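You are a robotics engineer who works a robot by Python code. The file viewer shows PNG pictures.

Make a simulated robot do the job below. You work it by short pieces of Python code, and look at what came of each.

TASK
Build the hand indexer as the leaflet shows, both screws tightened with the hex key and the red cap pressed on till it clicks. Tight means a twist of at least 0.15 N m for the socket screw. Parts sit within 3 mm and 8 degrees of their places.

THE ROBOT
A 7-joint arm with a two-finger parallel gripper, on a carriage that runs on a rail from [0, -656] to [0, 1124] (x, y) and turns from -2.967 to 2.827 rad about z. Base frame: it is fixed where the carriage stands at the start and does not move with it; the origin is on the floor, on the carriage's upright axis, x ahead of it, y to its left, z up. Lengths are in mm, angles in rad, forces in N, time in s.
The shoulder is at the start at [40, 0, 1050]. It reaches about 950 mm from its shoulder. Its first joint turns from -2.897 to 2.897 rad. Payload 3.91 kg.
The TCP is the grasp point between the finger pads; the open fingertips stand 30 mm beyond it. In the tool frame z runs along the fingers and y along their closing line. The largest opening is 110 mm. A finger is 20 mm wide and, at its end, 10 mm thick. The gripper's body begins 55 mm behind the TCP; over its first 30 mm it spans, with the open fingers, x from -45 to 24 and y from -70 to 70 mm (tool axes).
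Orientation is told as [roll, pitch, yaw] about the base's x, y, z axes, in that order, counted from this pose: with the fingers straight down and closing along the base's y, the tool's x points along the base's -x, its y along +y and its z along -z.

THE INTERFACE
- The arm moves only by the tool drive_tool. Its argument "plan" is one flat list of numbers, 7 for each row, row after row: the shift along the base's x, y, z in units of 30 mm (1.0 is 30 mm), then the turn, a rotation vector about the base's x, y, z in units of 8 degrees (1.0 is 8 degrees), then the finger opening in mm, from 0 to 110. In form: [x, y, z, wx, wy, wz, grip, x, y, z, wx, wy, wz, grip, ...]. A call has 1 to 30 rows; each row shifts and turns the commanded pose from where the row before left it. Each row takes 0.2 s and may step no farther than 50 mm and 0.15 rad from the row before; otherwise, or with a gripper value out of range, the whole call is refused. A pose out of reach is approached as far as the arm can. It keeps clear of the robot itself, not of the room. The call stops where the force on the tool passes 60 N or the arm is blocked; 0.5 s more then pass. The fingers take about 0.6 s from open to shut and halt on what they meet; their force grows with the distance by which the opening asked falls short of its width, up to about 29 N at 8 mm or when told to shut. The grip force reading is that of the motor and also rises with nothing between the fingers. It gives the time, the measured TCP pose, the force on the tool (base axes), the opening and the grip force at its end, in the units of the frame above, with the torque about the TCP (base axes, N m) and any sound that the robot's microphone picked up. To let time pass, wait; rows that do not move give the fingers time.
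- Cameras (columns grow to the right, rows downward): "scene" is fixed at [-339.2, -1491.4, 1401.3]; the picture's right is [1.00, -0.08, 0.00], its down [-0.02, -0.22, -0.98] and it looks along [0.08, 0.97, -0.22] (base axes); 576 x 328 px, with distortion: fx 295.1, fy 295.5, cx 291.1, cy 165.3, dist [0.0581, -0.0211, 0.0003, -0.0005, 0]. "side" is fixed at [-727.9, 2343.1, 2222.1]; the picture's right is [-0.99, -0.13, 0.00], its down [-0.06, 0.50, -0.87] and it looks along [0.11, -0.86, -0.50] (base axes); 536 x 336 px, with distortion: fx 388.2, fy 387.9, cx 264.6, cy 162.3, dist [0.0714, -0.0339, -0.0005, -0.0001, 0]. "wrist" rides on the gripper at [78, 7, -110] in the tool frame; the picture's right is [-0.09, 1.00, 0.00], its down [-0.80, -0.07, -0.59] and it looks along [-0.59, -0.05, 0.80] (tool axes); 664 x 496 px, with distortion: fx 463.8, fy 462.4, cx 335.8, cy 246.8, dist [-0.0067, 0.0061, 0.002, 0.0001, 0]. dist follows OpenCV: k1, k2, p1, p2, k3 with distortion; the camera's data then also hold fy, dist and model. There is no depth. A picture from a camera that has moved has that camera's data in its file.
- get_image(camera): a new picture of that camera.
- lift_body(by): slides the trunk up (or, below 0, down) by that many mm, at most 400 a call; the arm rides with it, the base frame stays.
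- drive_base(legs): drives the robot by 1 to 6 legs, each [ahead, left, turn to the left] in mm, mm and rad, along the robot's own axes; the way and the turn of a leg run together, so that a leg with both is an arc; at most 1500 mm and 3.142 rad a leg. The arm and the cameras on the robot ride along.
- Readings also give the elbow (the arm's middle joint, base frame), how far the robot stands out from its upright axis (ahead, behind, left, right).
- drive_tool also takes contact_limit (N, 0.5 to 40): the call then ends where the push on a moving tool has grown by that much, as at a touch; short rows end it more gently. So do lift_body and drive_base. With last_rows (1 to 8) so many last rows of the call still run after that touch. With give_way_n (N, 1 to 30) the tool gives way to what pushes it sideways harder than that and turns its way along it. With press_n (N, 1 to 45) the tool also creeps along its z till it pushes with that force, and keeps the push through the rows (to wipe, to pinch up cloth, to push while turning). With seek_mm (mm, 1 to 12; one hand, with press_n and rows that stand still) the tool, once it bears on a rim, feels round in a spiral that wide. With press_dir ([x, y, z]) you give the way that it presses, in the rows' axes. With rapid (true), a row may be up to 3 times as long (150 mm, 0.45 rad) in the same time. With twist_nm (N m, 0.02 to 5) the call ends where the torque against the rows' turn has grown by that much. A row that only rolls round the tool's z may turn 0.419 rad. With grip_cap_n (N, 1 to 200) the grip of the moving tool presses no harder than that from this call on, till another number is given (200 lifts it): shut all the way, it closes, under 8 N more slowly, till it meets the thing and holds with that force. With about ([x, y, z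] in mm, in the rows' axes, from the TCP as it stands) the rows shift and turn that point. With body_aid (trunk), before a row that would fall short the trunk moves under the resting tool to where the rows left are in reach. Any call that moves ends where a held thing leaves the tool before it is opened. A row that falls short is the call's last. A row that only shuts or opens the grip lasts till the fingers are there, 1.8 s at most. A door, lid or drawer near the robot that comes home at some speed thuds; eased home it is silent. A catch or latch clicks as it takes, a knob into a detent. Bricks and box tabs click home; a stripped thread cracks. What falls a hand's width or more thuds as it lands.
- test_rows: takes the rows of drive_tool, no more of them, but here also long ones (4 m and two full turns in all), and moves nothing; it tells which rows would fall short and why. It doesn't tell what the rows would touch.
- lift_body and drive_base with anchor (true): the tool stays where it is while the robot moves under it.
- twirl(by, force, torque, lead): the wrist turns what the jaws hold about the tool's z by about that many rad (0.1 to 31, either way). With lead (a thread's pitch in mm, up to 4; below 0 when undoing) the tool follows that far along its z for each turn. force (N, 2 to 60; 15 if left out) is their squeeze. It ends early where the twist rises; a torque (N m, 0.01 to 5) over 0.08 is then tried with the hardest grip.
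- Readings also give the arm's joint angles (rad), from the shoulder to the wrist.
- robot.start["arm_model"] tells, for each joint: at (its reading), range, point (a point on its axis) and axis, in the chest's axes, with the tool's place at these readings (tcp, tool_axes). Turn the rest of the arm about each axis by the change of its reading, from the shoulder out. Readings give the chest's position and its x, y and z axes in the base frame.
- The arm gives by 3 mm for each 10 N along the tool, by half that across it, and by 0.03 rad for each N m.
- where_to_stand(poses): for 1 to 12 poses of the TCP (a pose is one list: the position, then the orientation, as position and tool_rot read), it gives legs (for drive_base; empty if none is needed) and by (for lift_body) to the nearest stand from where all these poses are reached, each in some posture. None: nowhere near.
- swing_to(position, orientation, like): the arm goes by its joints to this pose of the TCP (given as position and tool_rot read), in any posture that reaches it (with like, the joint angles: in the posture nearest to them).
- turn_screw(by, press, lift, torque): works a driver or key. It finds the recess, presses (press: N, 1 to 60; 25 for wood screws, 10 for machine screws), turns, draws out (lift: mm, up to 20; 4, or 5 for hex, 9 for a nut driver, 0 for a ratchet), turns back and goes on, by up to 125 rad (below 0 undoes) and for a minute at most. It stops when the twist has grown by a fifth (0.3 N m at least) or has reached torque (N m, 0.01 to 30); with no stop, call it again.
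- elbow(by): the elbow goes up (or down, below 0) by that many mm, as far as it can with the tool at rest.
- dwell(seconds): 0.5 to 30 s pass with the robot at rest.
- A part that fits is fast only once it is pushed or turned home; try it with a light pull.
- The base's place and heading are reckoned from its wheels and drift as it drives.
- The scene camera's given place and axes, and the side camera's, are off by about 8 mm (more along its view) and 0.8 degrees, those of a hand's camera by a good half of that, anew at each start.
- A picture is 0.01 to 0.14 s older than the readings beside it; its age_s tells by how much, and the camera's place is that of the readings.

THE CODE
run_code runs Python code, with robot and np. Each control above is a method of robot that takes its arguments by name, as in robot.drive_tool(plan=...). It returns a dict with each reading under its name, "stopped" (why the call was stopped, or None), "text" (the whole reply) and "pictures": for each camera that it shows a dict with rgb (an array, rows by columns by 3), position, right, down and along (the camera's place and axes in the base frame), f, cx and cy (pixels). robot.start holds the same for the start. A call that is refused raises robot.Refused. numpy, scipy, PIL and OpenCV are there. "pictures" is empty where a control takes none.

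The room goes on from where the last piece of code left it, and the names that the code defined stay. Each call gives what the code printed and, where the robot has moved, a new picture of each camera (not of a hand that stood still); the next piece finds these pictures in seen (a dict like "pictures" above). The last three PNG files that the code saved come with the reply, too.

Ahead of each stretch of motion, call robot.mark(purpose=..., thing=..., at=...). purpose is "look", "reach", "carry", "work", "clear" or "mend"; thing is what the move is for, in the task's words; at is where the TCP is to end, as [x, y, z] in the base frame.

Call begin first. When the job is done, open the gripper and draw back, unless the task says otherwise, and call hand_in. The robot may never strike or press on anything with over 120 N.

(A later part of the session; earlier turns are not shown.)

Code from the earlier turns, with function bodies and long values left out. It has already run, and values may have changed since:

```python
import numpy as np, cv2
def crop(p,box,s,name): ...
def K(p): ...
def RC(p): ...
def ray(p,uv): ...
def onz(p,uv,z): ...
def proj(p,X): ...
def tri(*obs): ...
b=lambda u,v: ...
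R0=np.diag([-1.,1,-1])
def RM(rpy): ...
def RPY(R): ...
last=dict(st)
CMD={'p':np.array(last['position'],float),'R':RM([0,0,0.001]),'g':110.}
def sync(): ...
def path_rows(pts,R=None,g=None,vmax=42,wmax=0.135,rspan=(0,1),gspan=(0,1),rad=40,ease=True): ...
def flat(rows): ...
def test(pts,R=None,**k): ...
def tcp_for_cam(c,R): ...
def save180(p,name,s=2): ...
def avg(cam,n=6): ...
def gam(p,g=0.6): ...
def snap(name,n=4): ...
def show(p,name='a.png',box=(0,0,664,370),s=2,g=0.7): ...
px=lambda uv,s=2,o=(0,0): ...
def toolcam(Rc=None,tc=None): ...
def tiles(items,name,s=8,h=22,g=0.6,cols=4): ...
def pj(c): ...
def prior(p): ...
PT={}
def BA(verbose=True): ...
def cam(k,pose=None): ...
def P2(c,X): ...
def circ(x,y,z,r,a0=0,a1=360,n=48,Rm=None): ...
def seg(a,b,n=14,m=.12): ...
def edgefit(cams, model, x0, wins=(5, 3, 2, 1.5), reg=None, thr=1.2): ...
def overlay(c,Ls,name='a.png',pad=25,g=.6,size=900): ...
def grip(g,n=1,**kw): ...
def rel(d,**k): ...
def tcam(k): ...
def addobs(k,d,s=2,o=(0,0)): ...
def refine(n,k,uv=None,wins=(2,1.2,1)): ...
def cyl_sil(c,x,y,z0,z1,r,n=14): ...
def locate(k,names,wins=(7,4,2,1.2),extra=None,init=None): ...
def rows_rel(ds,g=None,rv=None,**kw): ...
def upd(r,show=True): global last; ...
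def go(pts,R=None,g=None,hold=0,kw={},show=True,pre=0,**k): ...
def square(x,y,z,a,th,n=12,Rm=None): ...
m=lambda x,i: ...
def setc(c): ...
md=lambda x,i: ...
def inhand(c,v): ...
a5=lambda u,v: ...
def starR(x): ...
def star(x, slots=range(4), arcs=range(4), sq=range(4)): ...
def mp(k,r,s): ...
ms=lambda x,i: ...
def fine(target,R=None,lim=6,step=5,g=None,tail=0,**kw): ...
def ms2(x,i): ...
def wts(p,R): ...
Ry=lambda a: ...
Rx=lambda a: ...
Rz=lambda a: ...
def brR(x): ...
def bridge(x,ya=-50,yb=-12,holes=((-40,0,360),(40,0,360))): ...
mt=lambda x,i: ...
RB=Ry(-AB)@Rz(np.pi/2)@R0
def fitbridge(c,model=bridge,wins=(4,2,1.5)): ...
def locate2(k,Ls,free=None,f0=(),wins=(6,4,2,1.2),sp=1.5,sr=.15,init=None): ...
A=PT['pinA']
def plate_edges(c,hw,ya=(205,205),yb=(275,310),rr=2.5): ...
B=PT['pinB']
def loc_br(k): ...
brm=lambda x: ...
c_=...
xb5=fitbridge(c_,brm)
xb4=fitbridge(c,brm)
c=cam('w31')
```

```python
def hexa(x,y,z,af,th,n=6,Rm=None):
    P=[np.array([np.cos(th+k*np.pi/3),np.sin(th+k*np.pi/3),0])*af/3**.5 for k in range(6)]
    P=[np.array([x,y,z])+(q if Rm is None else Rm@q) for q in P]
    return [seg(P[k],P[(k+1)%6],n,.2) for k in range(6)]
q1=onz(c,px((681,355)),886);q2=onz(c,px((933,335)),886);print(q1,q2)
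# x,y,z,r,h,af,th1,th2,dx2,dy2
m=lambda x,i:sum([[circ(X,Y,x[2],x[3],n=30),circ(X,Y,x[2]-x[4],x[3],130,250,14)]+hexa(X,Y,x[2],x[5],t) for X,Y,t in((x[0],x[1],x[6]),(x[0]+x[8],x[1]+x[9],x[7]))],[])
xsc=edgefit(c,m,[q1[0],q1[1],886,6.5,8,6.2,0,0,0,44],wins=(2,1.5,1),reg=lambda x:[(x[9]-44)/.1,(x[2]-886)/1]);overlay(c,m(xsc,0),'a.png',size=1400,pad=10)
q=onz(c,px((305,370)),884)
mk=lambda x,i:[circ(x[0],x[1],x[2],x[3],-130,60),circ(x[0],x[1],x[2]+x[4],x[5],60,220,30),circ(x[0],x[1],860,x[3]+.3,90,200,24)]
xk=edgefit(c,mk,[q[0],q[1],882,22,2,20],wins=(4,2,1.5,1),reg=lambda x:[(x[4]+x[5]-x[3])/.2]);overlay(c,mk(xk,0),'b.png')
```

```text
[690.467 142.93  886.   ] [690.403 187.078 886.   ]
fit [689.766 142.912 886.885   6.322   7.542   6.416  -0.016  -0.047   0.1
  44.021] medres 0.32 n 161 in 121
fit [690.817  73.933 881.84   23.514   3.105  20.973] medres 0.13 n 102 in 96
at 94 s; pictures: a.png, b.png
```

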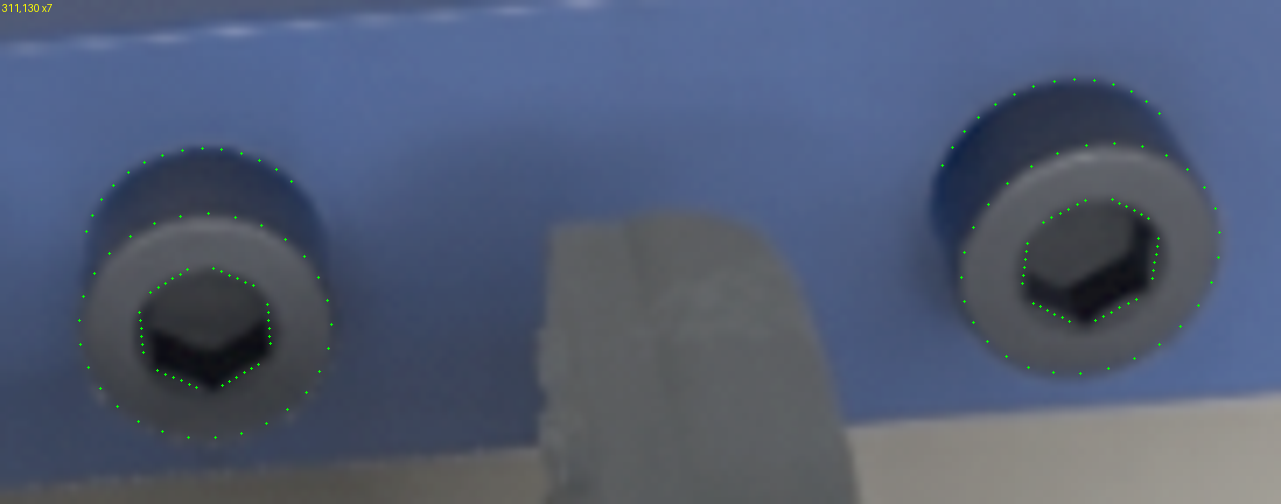

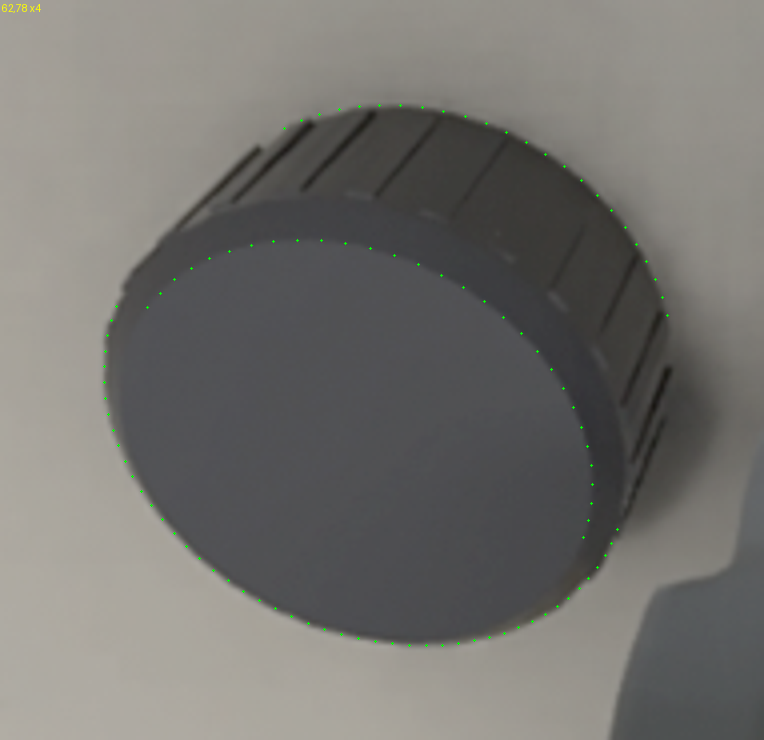

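```python
setc(c)
fine([690.0,142.9,910.2],g=22,lim=4)
snap('w32');ct=tcam('w32')
mh=lambda x,i:[circ(x[0],x[1],x[2],6.32,-50,50,14),circ(x[0],x[1],x[2],6.32,130,230,14),circ(x[0],x[1],x[2]-7.55,6.32,130,230,14)]+hexa(x[0],x[1],x[2],6.42,x[3])
m2=lambda x,i:mh(x,0)+mh([x[0]+.1,x[1]+44.02,x[2],-.04],0)
xh=edgefit(ct,m2,[0,0,-23.5,0],wins=(4,2,1.5,1),reg=lambda x:[(x[2]+23.5)/1]);overlay(ct,m2(xh,0),'a.png',size=1400,pad=30)
```

```text
t 94.9 p [690.5, 143.0, 910.1] rot [-0.002, 0.001, -0.001] F [1.5, 1.2, -0.3] T [0.0, -0.02, 0.0] gap 22.2 gf 0.1 stop None {}
fit [ -0.53    0.349 -23.952   0.068] medres 0.32 n 150 in 105
at 95 s; pictures: scene, wrist, side, a.png
```

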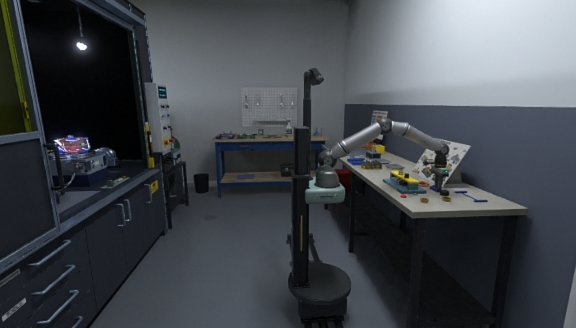

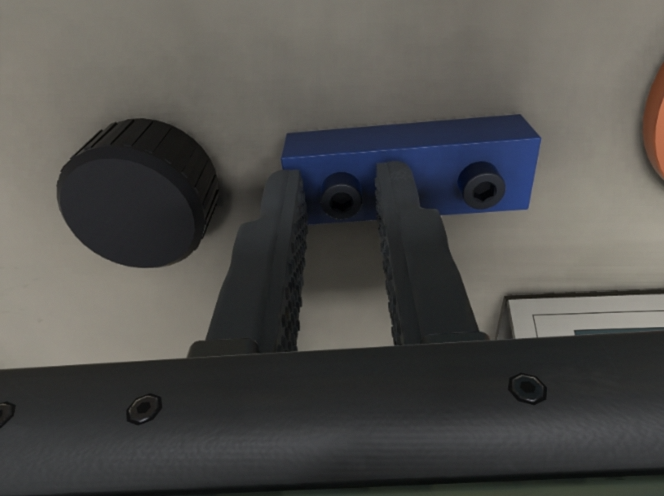

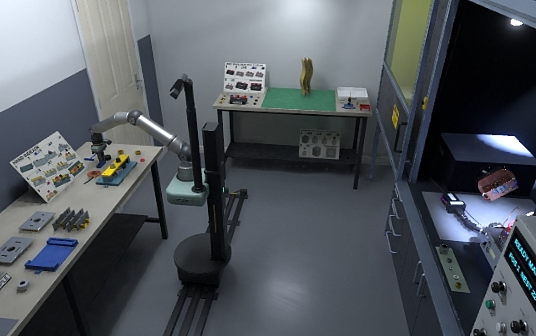

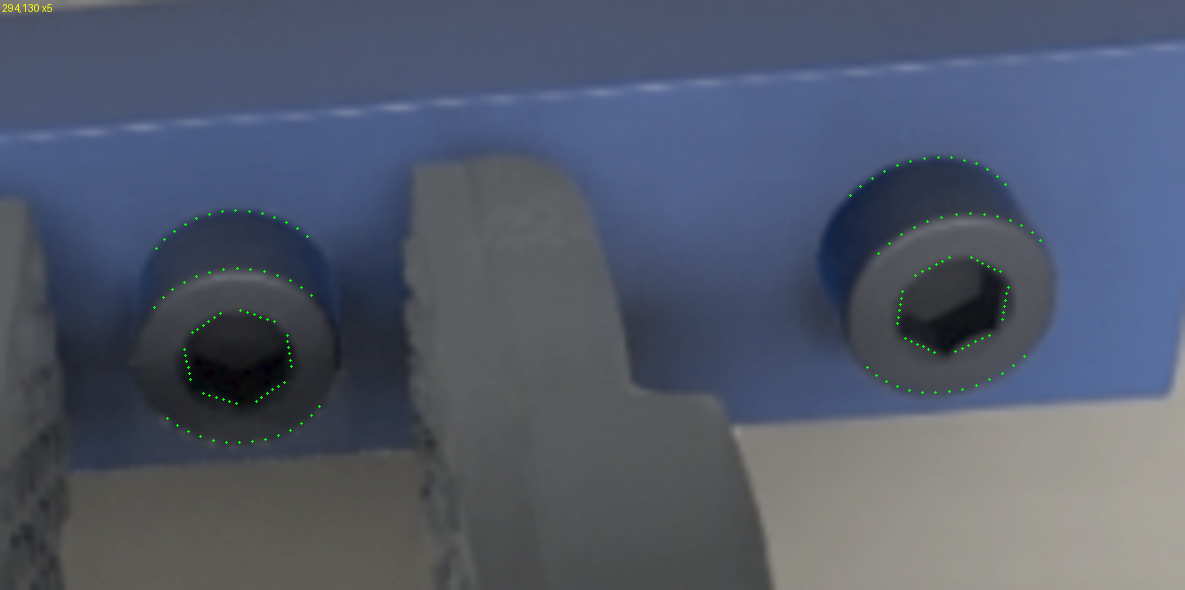

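```python
r=upd(robot.drive_tool(plan=flat([[-.4/30,.3/30,0,0,0,0,22],[0]*6+[0]]),contact_limit=10,grip_cap_n=20));CMD['g']=0
robot.mark(purpose='carry',thing='socket screw',at=[518.6,132,968])
go([[690,143,1005],[518.6,132,1008],[518.6,132,988]],rad=[45,16],vmax=32)
snap('w33');c=cam('w33');print(c['T']);show(c,g=.6)
```

```text
t 96.0 p [689.1, 142.0, 910.2] rot [0.0, 0.001, -0.003] F [0.5, -0.5, 2.1] T [0.01, 0.0, -0.01] gap 11.9 gf 17.2 stop None {}
t 98.7 p [519.6, 132.5, 989.4] rot [-0.002, 0.001, -0.001] F [0.1, 0.3, -0.6] T [0.0, 0.03, 0.01] gap 11.9 gf 17.7 stop None {}
[519.122 132.467 989.057]
at 99 s; pictures: scene, wrist, side, a.png
```

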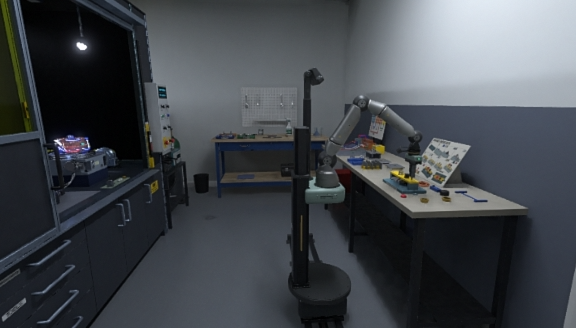

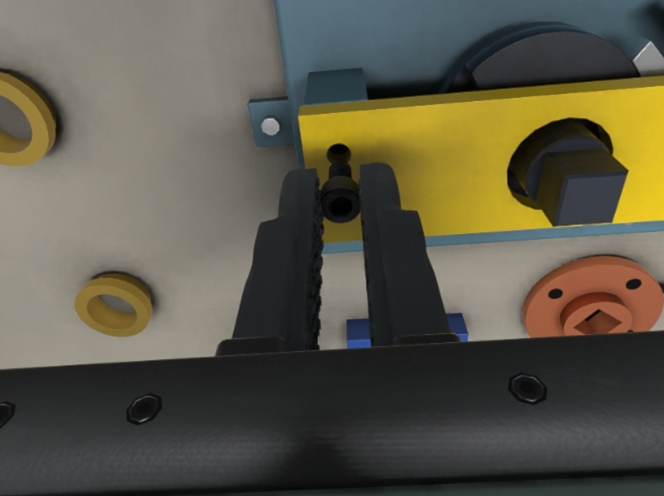

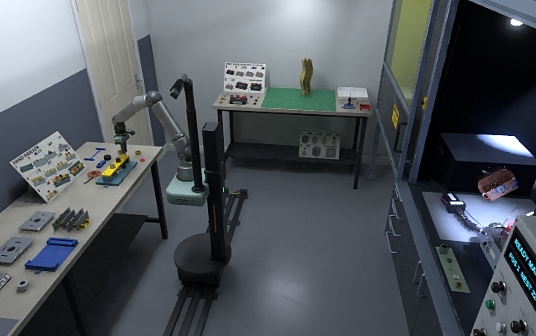

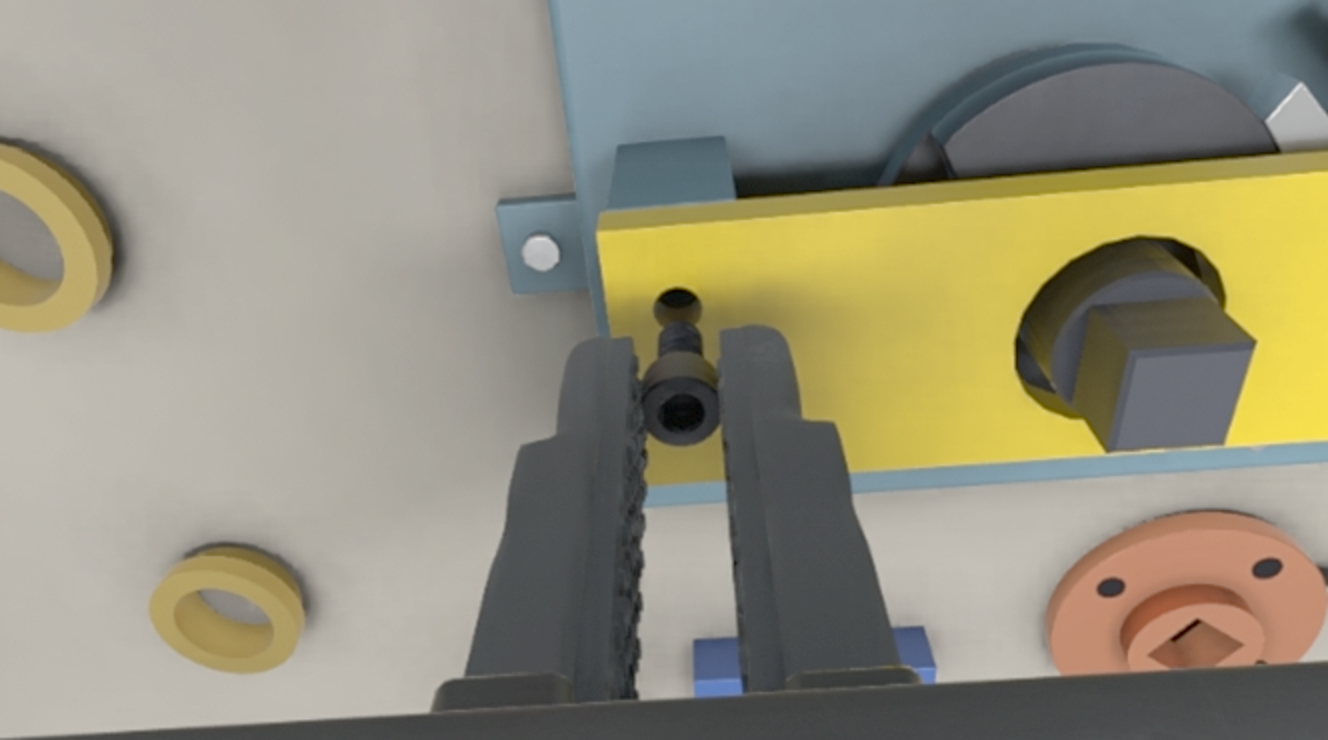

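```python
ZB=929.8;HA=np.array([518.55,132.2,ZB]);HB=np.array([542.55,376.2,ZB]);A=np.array([530.55,214.2]);B=np.array([530.55,294.2])
LA=[seg([502.55,124,ZB],[502.55,235,ZB],40,0),seg([558.55,175,ZB],[558.55,205,ZB],15,0),seg([504,120.2,ZB],[518,120.2,ZB],12,0),circ(*A,ZB,19.2,125,300,30),circ(*HA,4.5,60,300,20)]
c,LL=locate2('w33',LA,sr=.1);overlay(c,LL,'b.png',size=1400)
ct=tcam('w33')
msr=lambda x,i:mh(x,0)+cyl_sil(ct,x[0],x[4],x[2]-8-x[5],x[2]-17,4,8)+[circ(x[0],x[4],x[2]-8-x[5],4,110,250,12)]
xh=edgefit(ct,msr,[0,0,-23.9,0,0,15],wins=(3,2,1.5,1),reg=lambda x:[(x[2]+23.9)/.2]);overlay(ct,msr(xh,0),'a.png',size=1000,pad=25,g=.45)
```

```text
fit [ 0.245  0.124 -2.139 -0.001  0.001  0.117] medres 0.16 n 111 in 110
w33 T [519.367 132.591 986.918] rpy [-0.0022, 0.0012, 0.0]
fit [ -0.296   0.186 -21.708   0.227   0.079  15.115] medres 0.33 n 100 in 84
at 99 s; pictures: b.png, a.png
```

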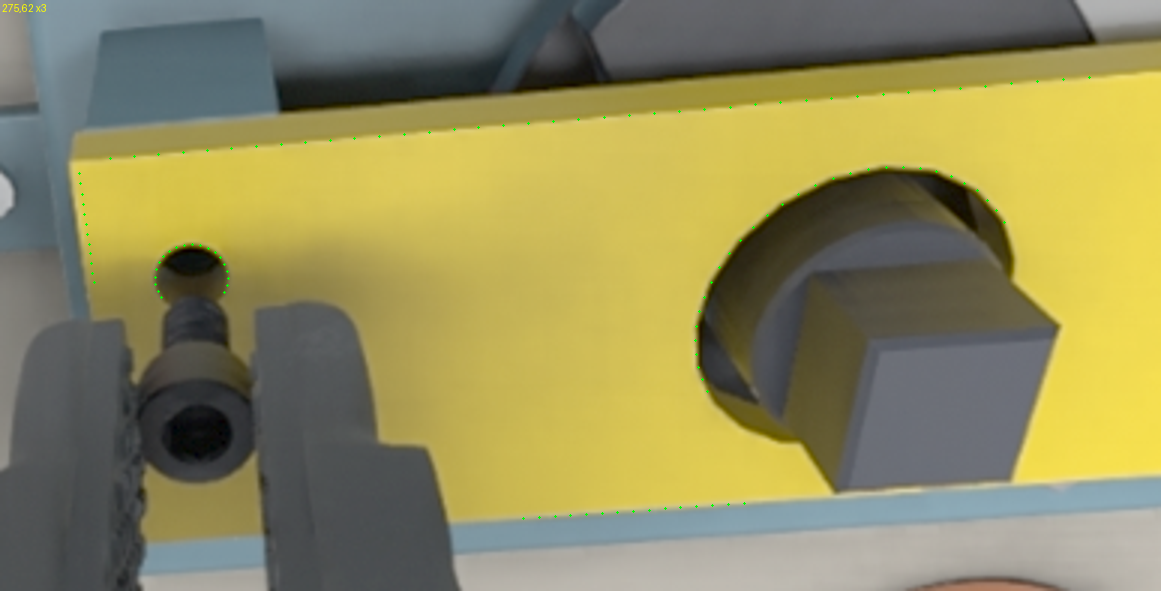

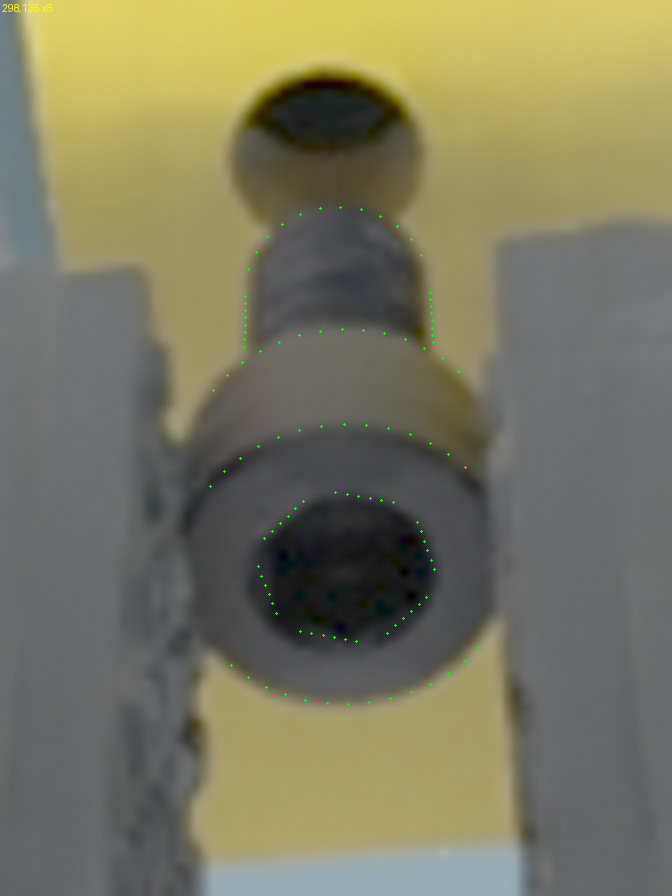

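```python
Lf=[circ(*PT[n],4.2,n=20) for n in('d1','d3')]+[circ(A[0],A[1],904.8,41.74,130,225,24)]+square(A[0],A[1],953.8,20.4,0.005)[:1]+square(A[0],A[1],953.8,20.4,0.005)[3:]
c,LL=locate2('w33',Lf,free=lambda f:[L+f for L in LA],f0=[0,0,0],sr=.1);overlay(c,LL,'b.png',size=1400)
tb=[(cam('w1'),px((737,125))),(cam('w24'),px((833,18))),(c,px((541,253)))];print(tri(*tb))
for k,uv in (('w13',(289,160)),('w17',(365,98)),('w19',(320,138)),('w33',(724,136))): print(k,onz(cam(k),px(uv),878.7))
print(onz(c,px((598,232)),ZB),onz(c,px((600,212)),ZB-10),onz(c,px((736,199)),ZB-10))
```

```text
fit [ 0.781  0.003 -3.056  0.101 -0.617  0.21   0.694 -0.105 -0.53 ] medres 0.18 n 197 in 176
w33 T [519.903 132.47  986.001] rpy [-0.0012, -0.005, 0.0009]
(array([531.158,  97.403, 865.584]), [0.3, 0.1, 0.1])
w13 [502.843 143.775 878.7  ]
w17 [502.904 143.694 878.7  ]
w19 [502.93 143.69 878.7 ]
w33 [503.177 143.861 878.7  ]
[503.042 119.563 929.8  ] [503.073 119.293 919.8  ] [502.816 144.148 919.8  ]
at 99 s; pictures: b.png
```

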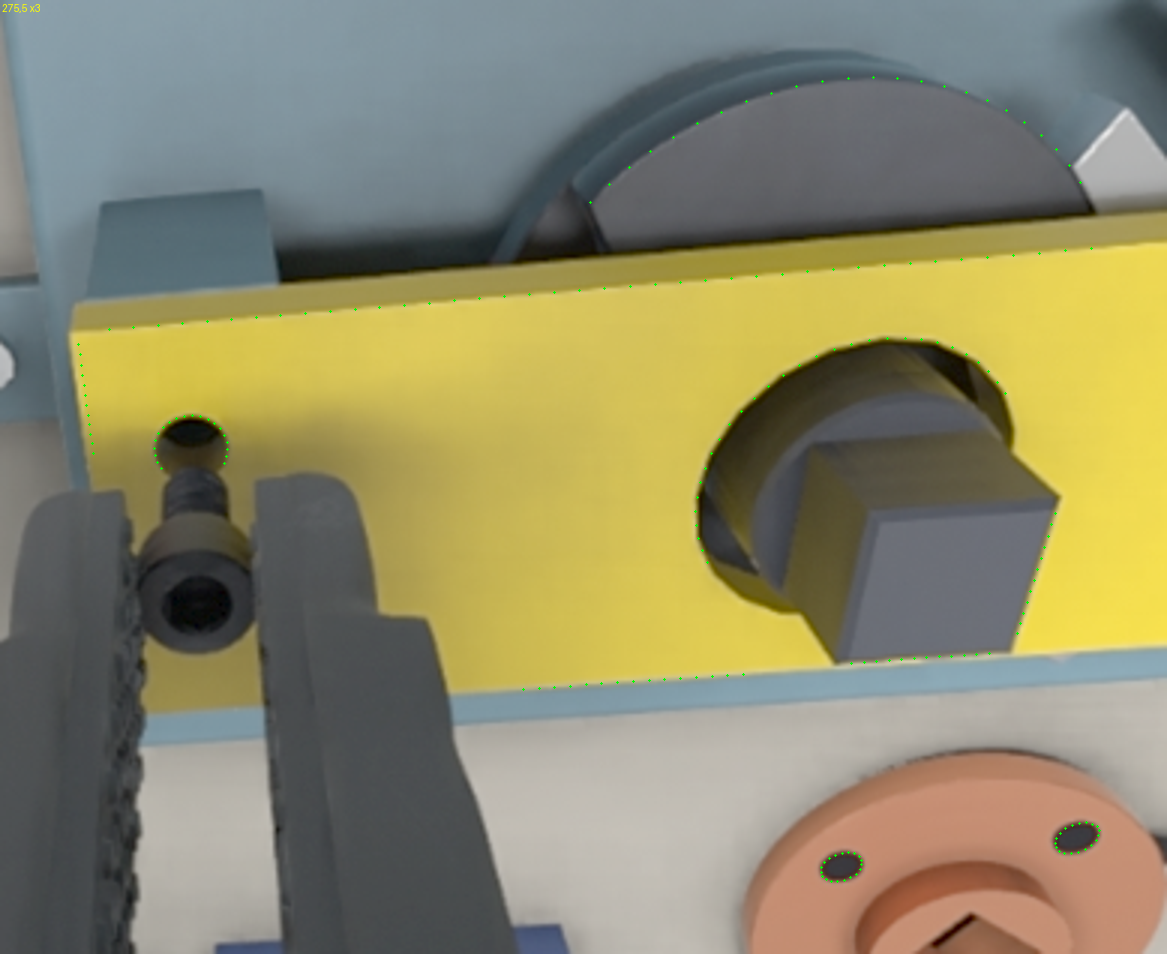

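```python
LA[2]=seg([504,119.5,ZB],[518,119.5,ZB],12,0)
c,LL=locate2('w33',LA,sr=.1);setc(c)
e=HA-inhand(c,[.8,.1,-48]);print(e)
rows_rel([[e[0]/2,e[1]/2,-3]]*2+[[0,0,-1.5]]*3+[[0,0,-2]]*2+[[0,0,-1.2]]*7,contact_limit=4)
snap('w34');c,LL=locate2('w34',LA[:2]+LA[3:4],sr=.1);show(c,g=.6)
ct=tcam('w34');xh=edgefit(ct,mh,[.8,0,-23.9,0],wins=(3,2,1.5,1),reg=lambda x:[(x[2]+23.9)/.01]);overlay(ct,mh(xh,0),'b.png',size=700,pad=25,g=.45);print(inhand(c,xh[:3]))
```

```text
fit [ 0.31   0.206 -2.309  0.002 -0.007  0.116] medres 0.20 n 123 in 112
w33 T [519.433 132.673 986.747] rpy [-0.0022, 0.0011, 0.0]
[-1.63  -0.468 -8.946]
t 102.0 p [517.0, 132.2, 966.7] rot [0.0, -0.001, 0.0] F [1.5, 3.2, -0.5] T [0.07, -0.03, -0.01] gap 11.8 gf 17.1 stop stopped in row 14: the force on the tool changed by as much as was asked; the commanded pose now lies on the row's line, as far along as the tool got {}
fit [ 0.039  0.1   -0.739 -0.003  0.002  0.037] medres 0.18 n 89 in 88
w34 T [517.432 132.093 965.756] rpy [-0.0006, -0.0004, 0.001]
fit [  0.953   0.28  -23.899   0.116] medres 0.35 n 71 in 51
[518.393 132.361 941.857]
at 102 s; pictures: scene, wrist, side, a.png, b.png
```

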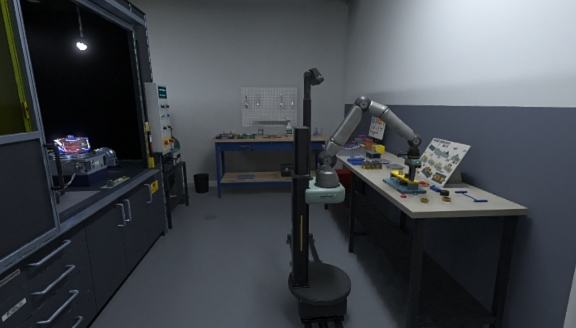

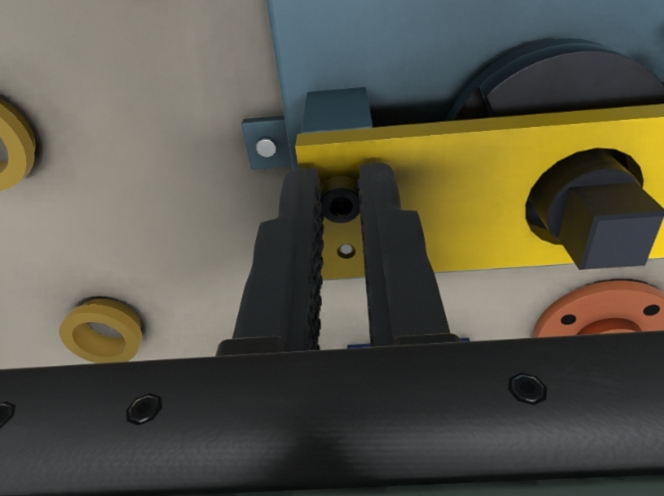

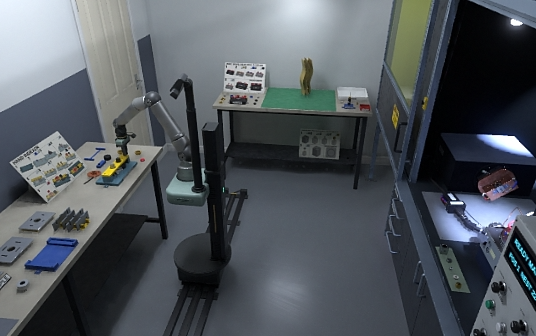

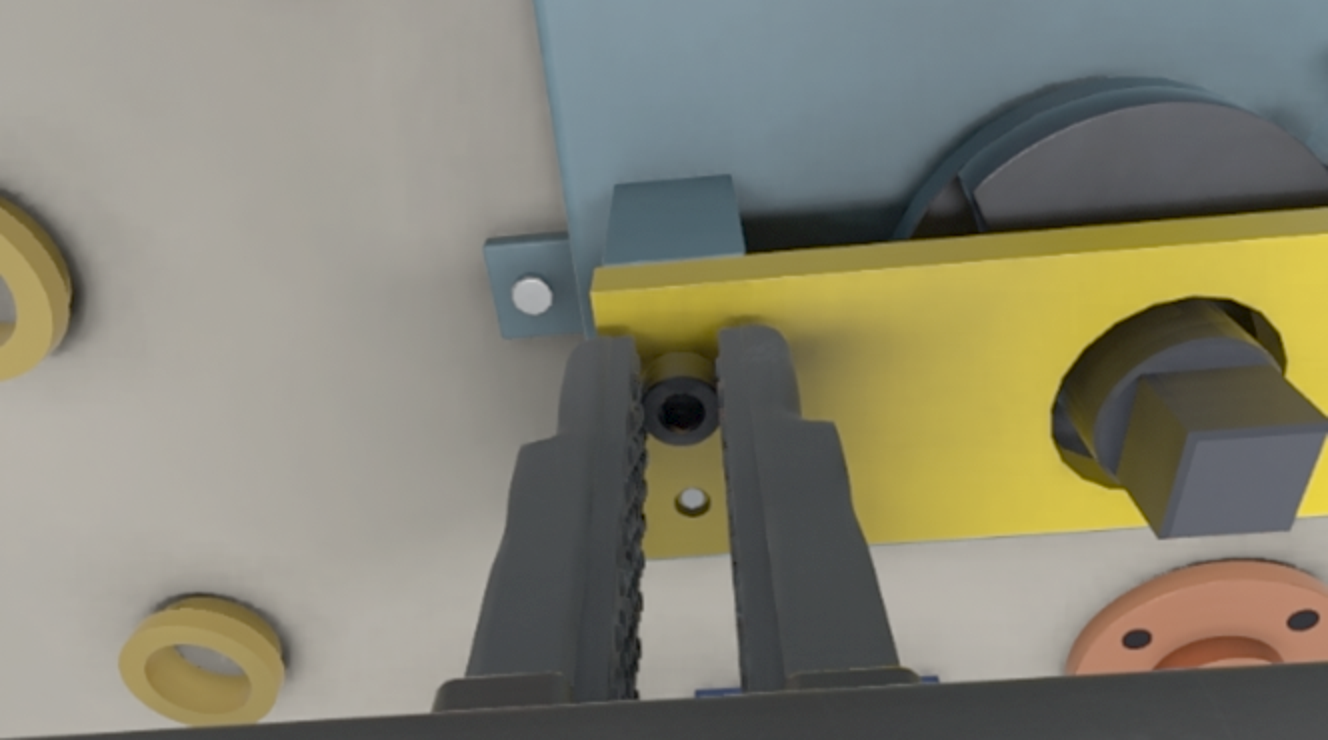

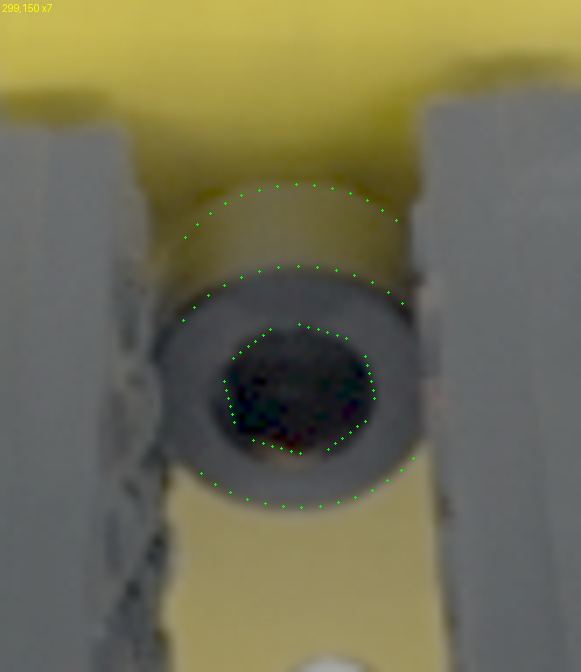

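```python
setc(c)
robot.mark(purpose='work',thing='socket screw',at=[518.6,132.4,963])
rows_rel([[.5,.2,-.1],[.6,.15,-.1]],g=18,contact_limit=10)
r=upd(robot.twirl(by=6.28,force=12,lead=1.25));print(r['text']);sync();CMD['g']=r['finger_gap']
snap('w35');c=cam('w35');show(c,g=.6)
```

```text
t 102.9 p [518.8, 131.3, 965.6] rot [0.0, -0.001, 0.0] F [0.2, -0.5, -0.3] T [0.01, 0.0, -0.02] gap 17.8 gf 0.1 stop None {}
t 115.0 p [518.0, 132.4, 965.9] rot [0.003, 0.004, 3.139] F [-0.2, 0.8, 0.2] T [-0.03, 0.0, 0.03] gap 20.9 gf 0.0 stop None {'mean force': [0.21, -0.21, -0.02], 'fingers rolled': 6.283, 'strokes': 3}
time: 115.0
position: [518.0, 132.4, 965.9]
tool_rot: [0.003, 0.004, 3.139]
force: [-0.2, 0.8, 0.2]
mean force: [0.21, -0.21, -0.02]
ft_torque: [-0.03, 0.0, 0.03]
finger_gap: 20.9
grasp_force: 0.0
joint angles: [-0.4, 0.588, -0.855, 1.847, 0.539, 0.951, 2.447]
elbow: [264.4, 319.3, 1351.9]
trunk travel left (down, up): [-495.0, 95.0]
robot x, y, heading: [-0.2, 254.7, -0.006]
stands out: [620.0, 209.0, 1080.0, 1120.0]
chest position: [-0.1, 254.4, 1050.3]
chest axes: [[1.0, -0.0009, 0.0], [0.0009, 1.0, 0.0], [0.0, 0.0, 1.0]]
fingers rolled: 6.283
strokes: 3
at 115 s; pictures: scene, wrist, side, a.png
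```

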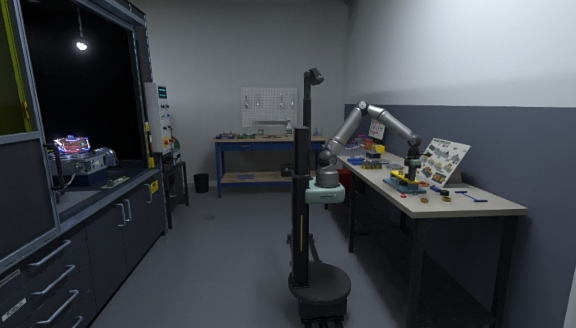

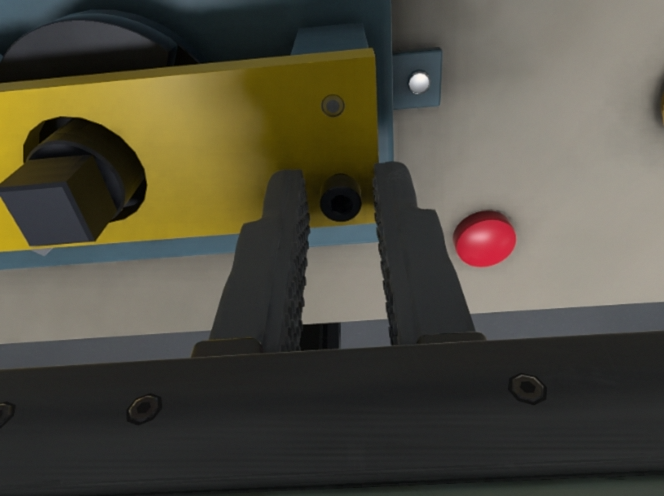

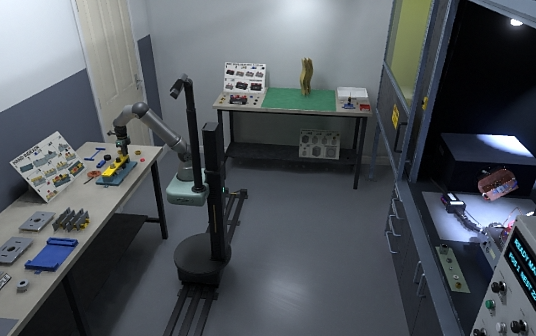

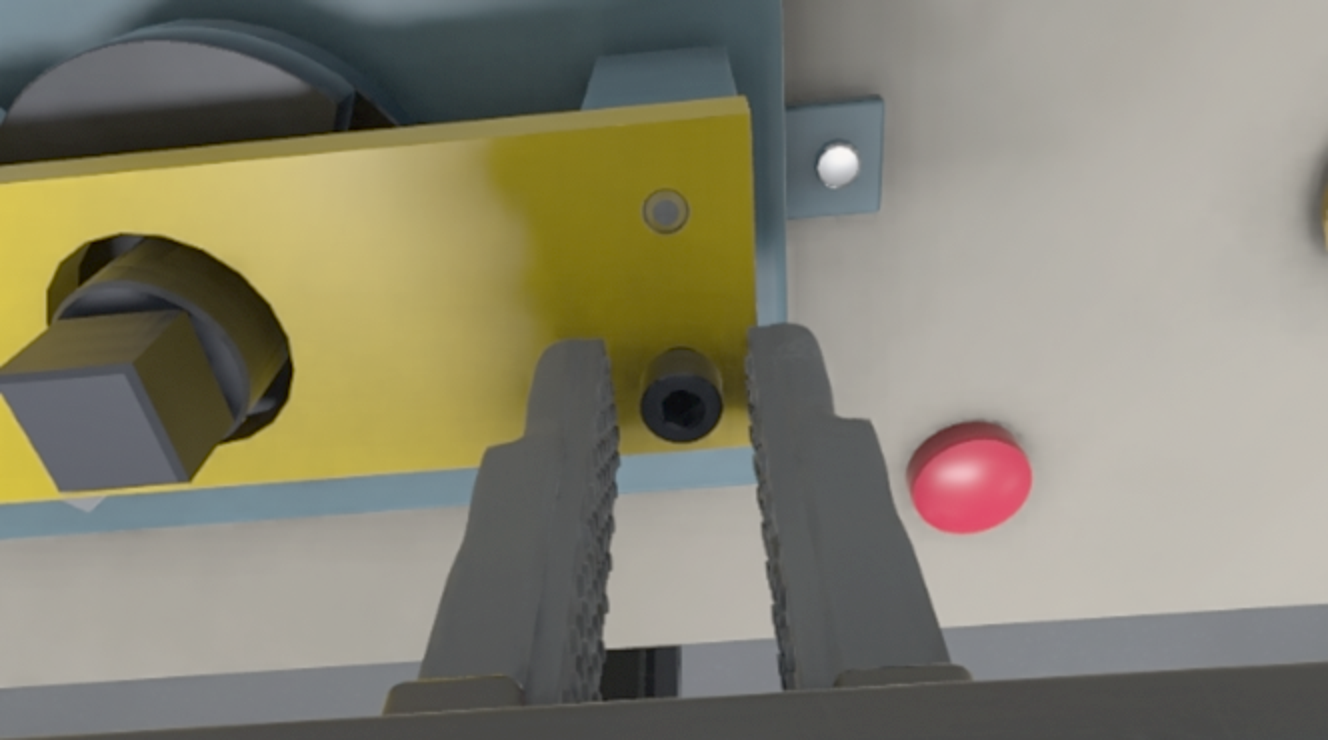

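```python
DA=np.array([545.55,132.2,ZB]);DB=np.array([515.55,376.2,ZB])
LA2=[seg([558.55,124,ZB],[558.55,235,ZB],40,0),seg([502.55,170,ZB],[502.55,210,ZB],15,0),seg([530,119.5,ZB],[556,119.5,ZB],12,0),circ(*A,ZB,19.2,-110,50,30),circ(*DA,3.3,n=20)]
c,LL=locate2('w35',LA2,sr=.1);overlay(c,LL,'b.png',size=1400)
def headfit(c,H,z0=941,th=0):
    a=np.degrees(np.arctan2(*(H-c['position'])[[1,0]]))
    mm=lambda x,i:[circ(x[1],x[2],x[0],6.32,a-60,a+60,16),circ(x[1],x[2],x[0],6.32,a+120,a+240,16),circ(x[1],x[2],x[0]-7.55,6.32,a+130,a+230,14)]
    x=edgefit(c,mm,[z0,H[0],H[1]],wins=(4,2,1.5,1),reg=lambda x:(x[1:]-H[:2])/.02);overlay(c,mm(x,0),'a.png',size=700,g=.45);return x
headfit(c,HA);headfit(cam('w34'),HA);headfit(c,HA)
```

```text
fit [ 0.509  0.142 -1.289  0.007  0.011  0.143] medres 0.18 n 120 in 100
w35 T [518.324 132.427 964.611] rpy [0.0018, 0.0038, 3.1407]
fit [941.711 518.557 132.314] medres 0.35 n 41 in 29
fit [941.534 518.544 132.205] medres 0.47 n 43 in 24
fit [941.711 518.557 132.314] medres 0.35 n 41 in 29
at 115 s; pictures: b.png, a.png
```

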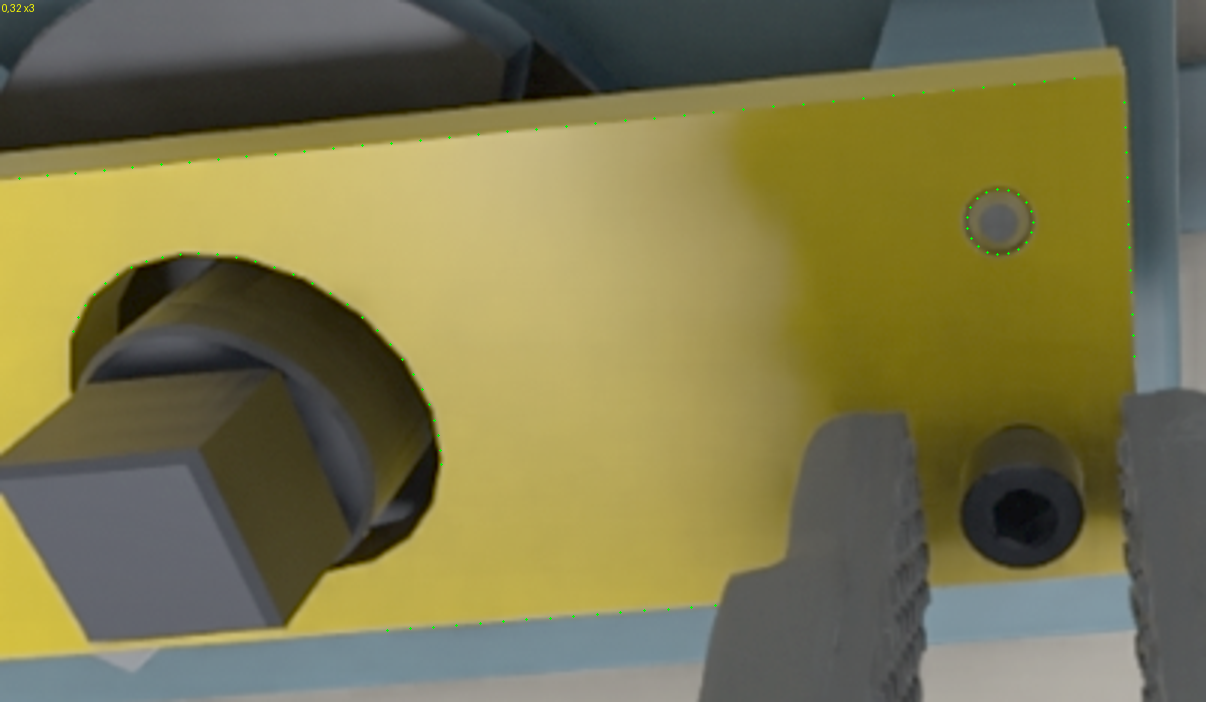

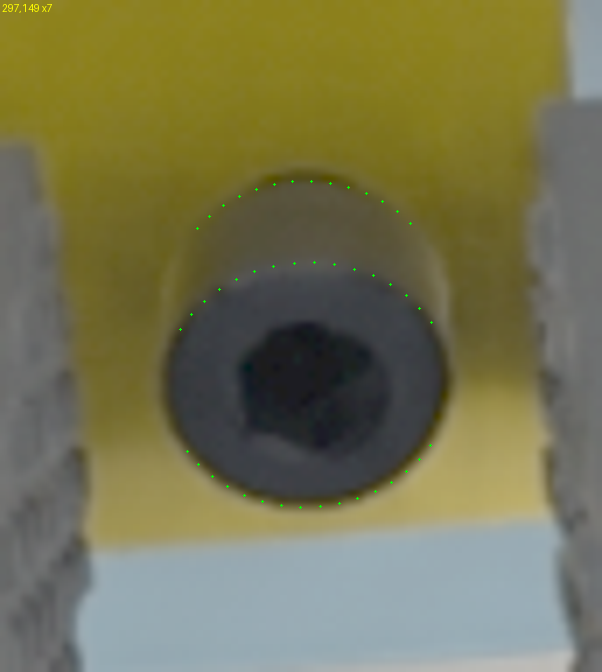

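```python
r=upd(robot.twirl(by=12.5,force=12,lead=1.25));print(r['text'][-300:]);sync();CMD['g']=r['finger_gap']
snap('w36');c=cam('w36');show(c,'c.png',g=.6)
if abs(abs(last['tool_rot'][2])-3.14)<.3:
    c,LL=locate2('w36',LA2,sr=.1);headfit(c,HA,939.5)
```

```text
t 142.9 p [519.4, 132.3, 963.1] rot [-0.015, 0.002, -3.087] F [1.0, 0.3, -0.2] T [0.0, -0.04, 0.03] gap 19.9 gf 0.0 stop None {'mean force': [1.12, -0.41, -0.75], 'fingers rolled': 12.497, 'strokes': 5}
66.4, 310.6, 1352.4]
trunk travel left (down, up): [-495.0, 95.0]
robot x, y, heading: [-0.2, 254.7, -0.006]
stands out: [621.0, 209.0, 1080.0, 1120.0]
chest position: [0.1, 254.4, 1050.3]
chest axes: [[1.0, -0.0009, -0.0001], [0.0009, 1.0, 0.0], [0.0001, 0.0, 1.0]]
fingers rolled: 12.497
strokes: 5
fit [-0.271  0.371 -0.839  0.009  0.009  0.087] medres 0.18 n 120 in 101
w36 T [518.286 132.19  962.71 ] rpy [-0.0154, 0.0017, -3.0854]
fit [939.049 518.558 132.228] medres 0.32 n 44 in 38
at 143 s; pictures: scene, wrist, side, c.png, a.png
```

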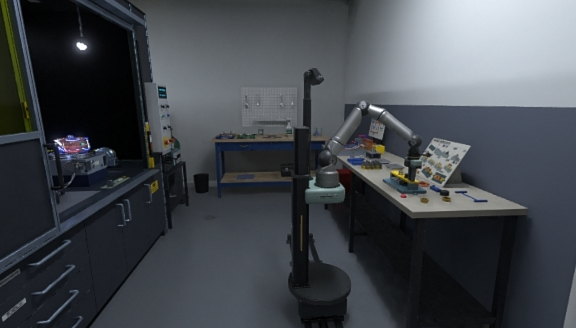

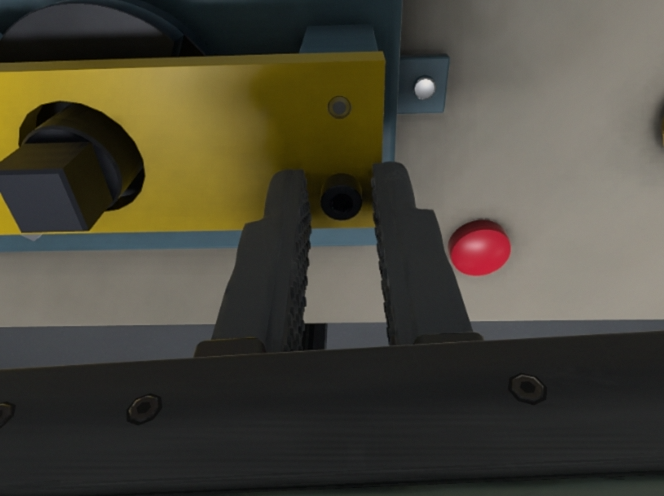

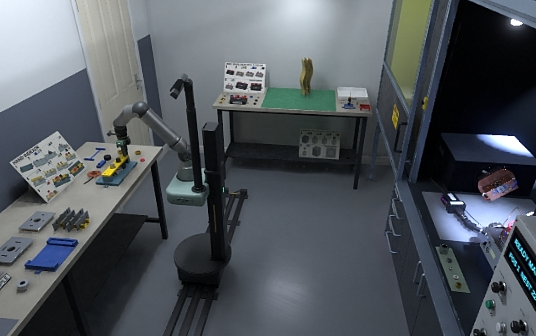

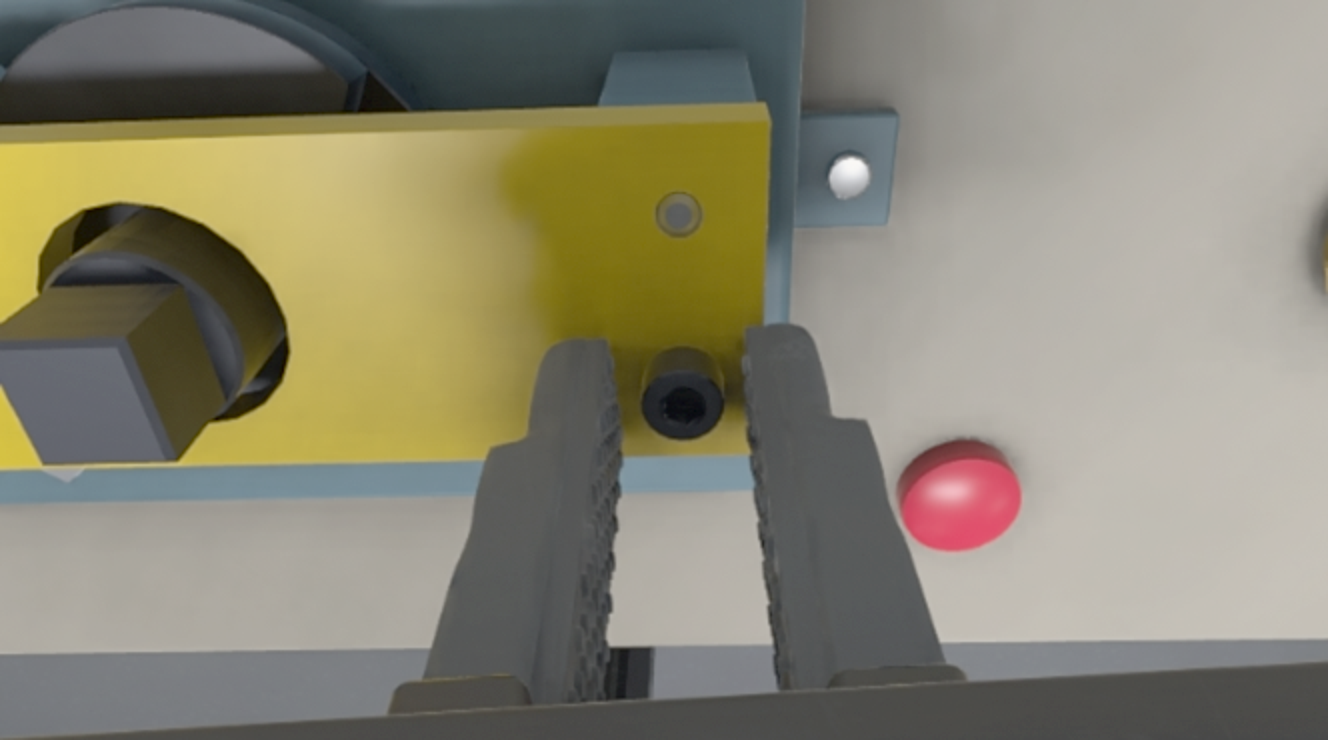

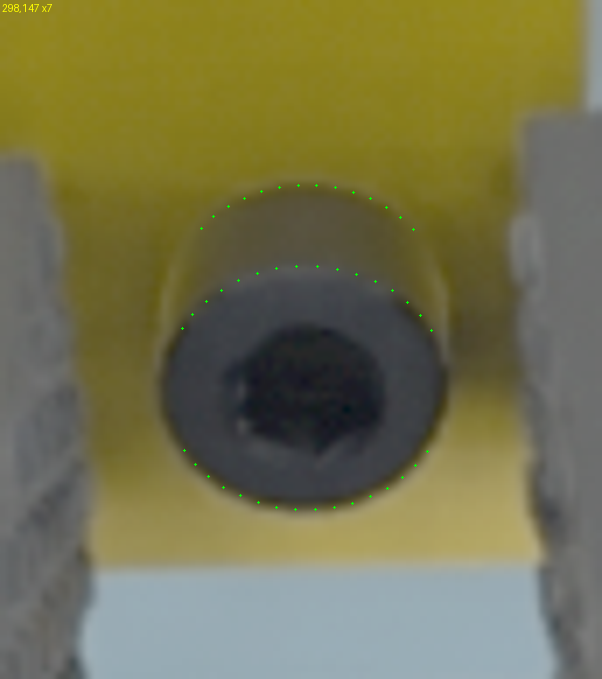

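```python
r=upd(robot.twirl(by=7.5,force=8,lead=1.25));print(r['text'][:200],r['text'][-200:]);sync();CMD['g']=r['finger_gap']
snap('w37');c=cam('w37');show(c,'c.png',g=.6)
if abs(abs(last['tool_rot'][2])-3.14)<.3:
    c,LL=locate2('w37',LA2,sr=.1);headfit(c,HA,938)
```

```text
t 165.2 p [519.0, 132.2, 964.0] rot [0.002, 0.012, -1.164] F [0.2, 0.4, -0.8] T [-0.01, -0.03, -0.02] gap 19.9 gf 0.1 stop None {'mean force': [-0.12, -0.14, 0.31], 'fingers rolled': 7.505, 'strokes': 4}
time: 165.2
position: [519.0, 132.2, 964.0]
tool_rot: [0.002, 0.012, -1.164]
force: [0.2, 0.4, -0.8]
mean force: [-0.12, -0.14, 0.31]
ft_torque: [-0.01, -0.03, -0.02]
finger_gap: 19.9
grasp_force: 0.1  254.7, -0.006]
stands out: [579.0, 209.0, 1080.0, 1120.0]
chest position: [-0.1, 254.4, 1050.3]
chest axes: [[1.0, -0.0009, 0.0], [0.0009, 1.0, 0.0], [0.0, 0.0, 1.0]]
fingers rolled: 7.505
strokes: 4
at 165 s; pictures: scene, wrist, side, c.png
```

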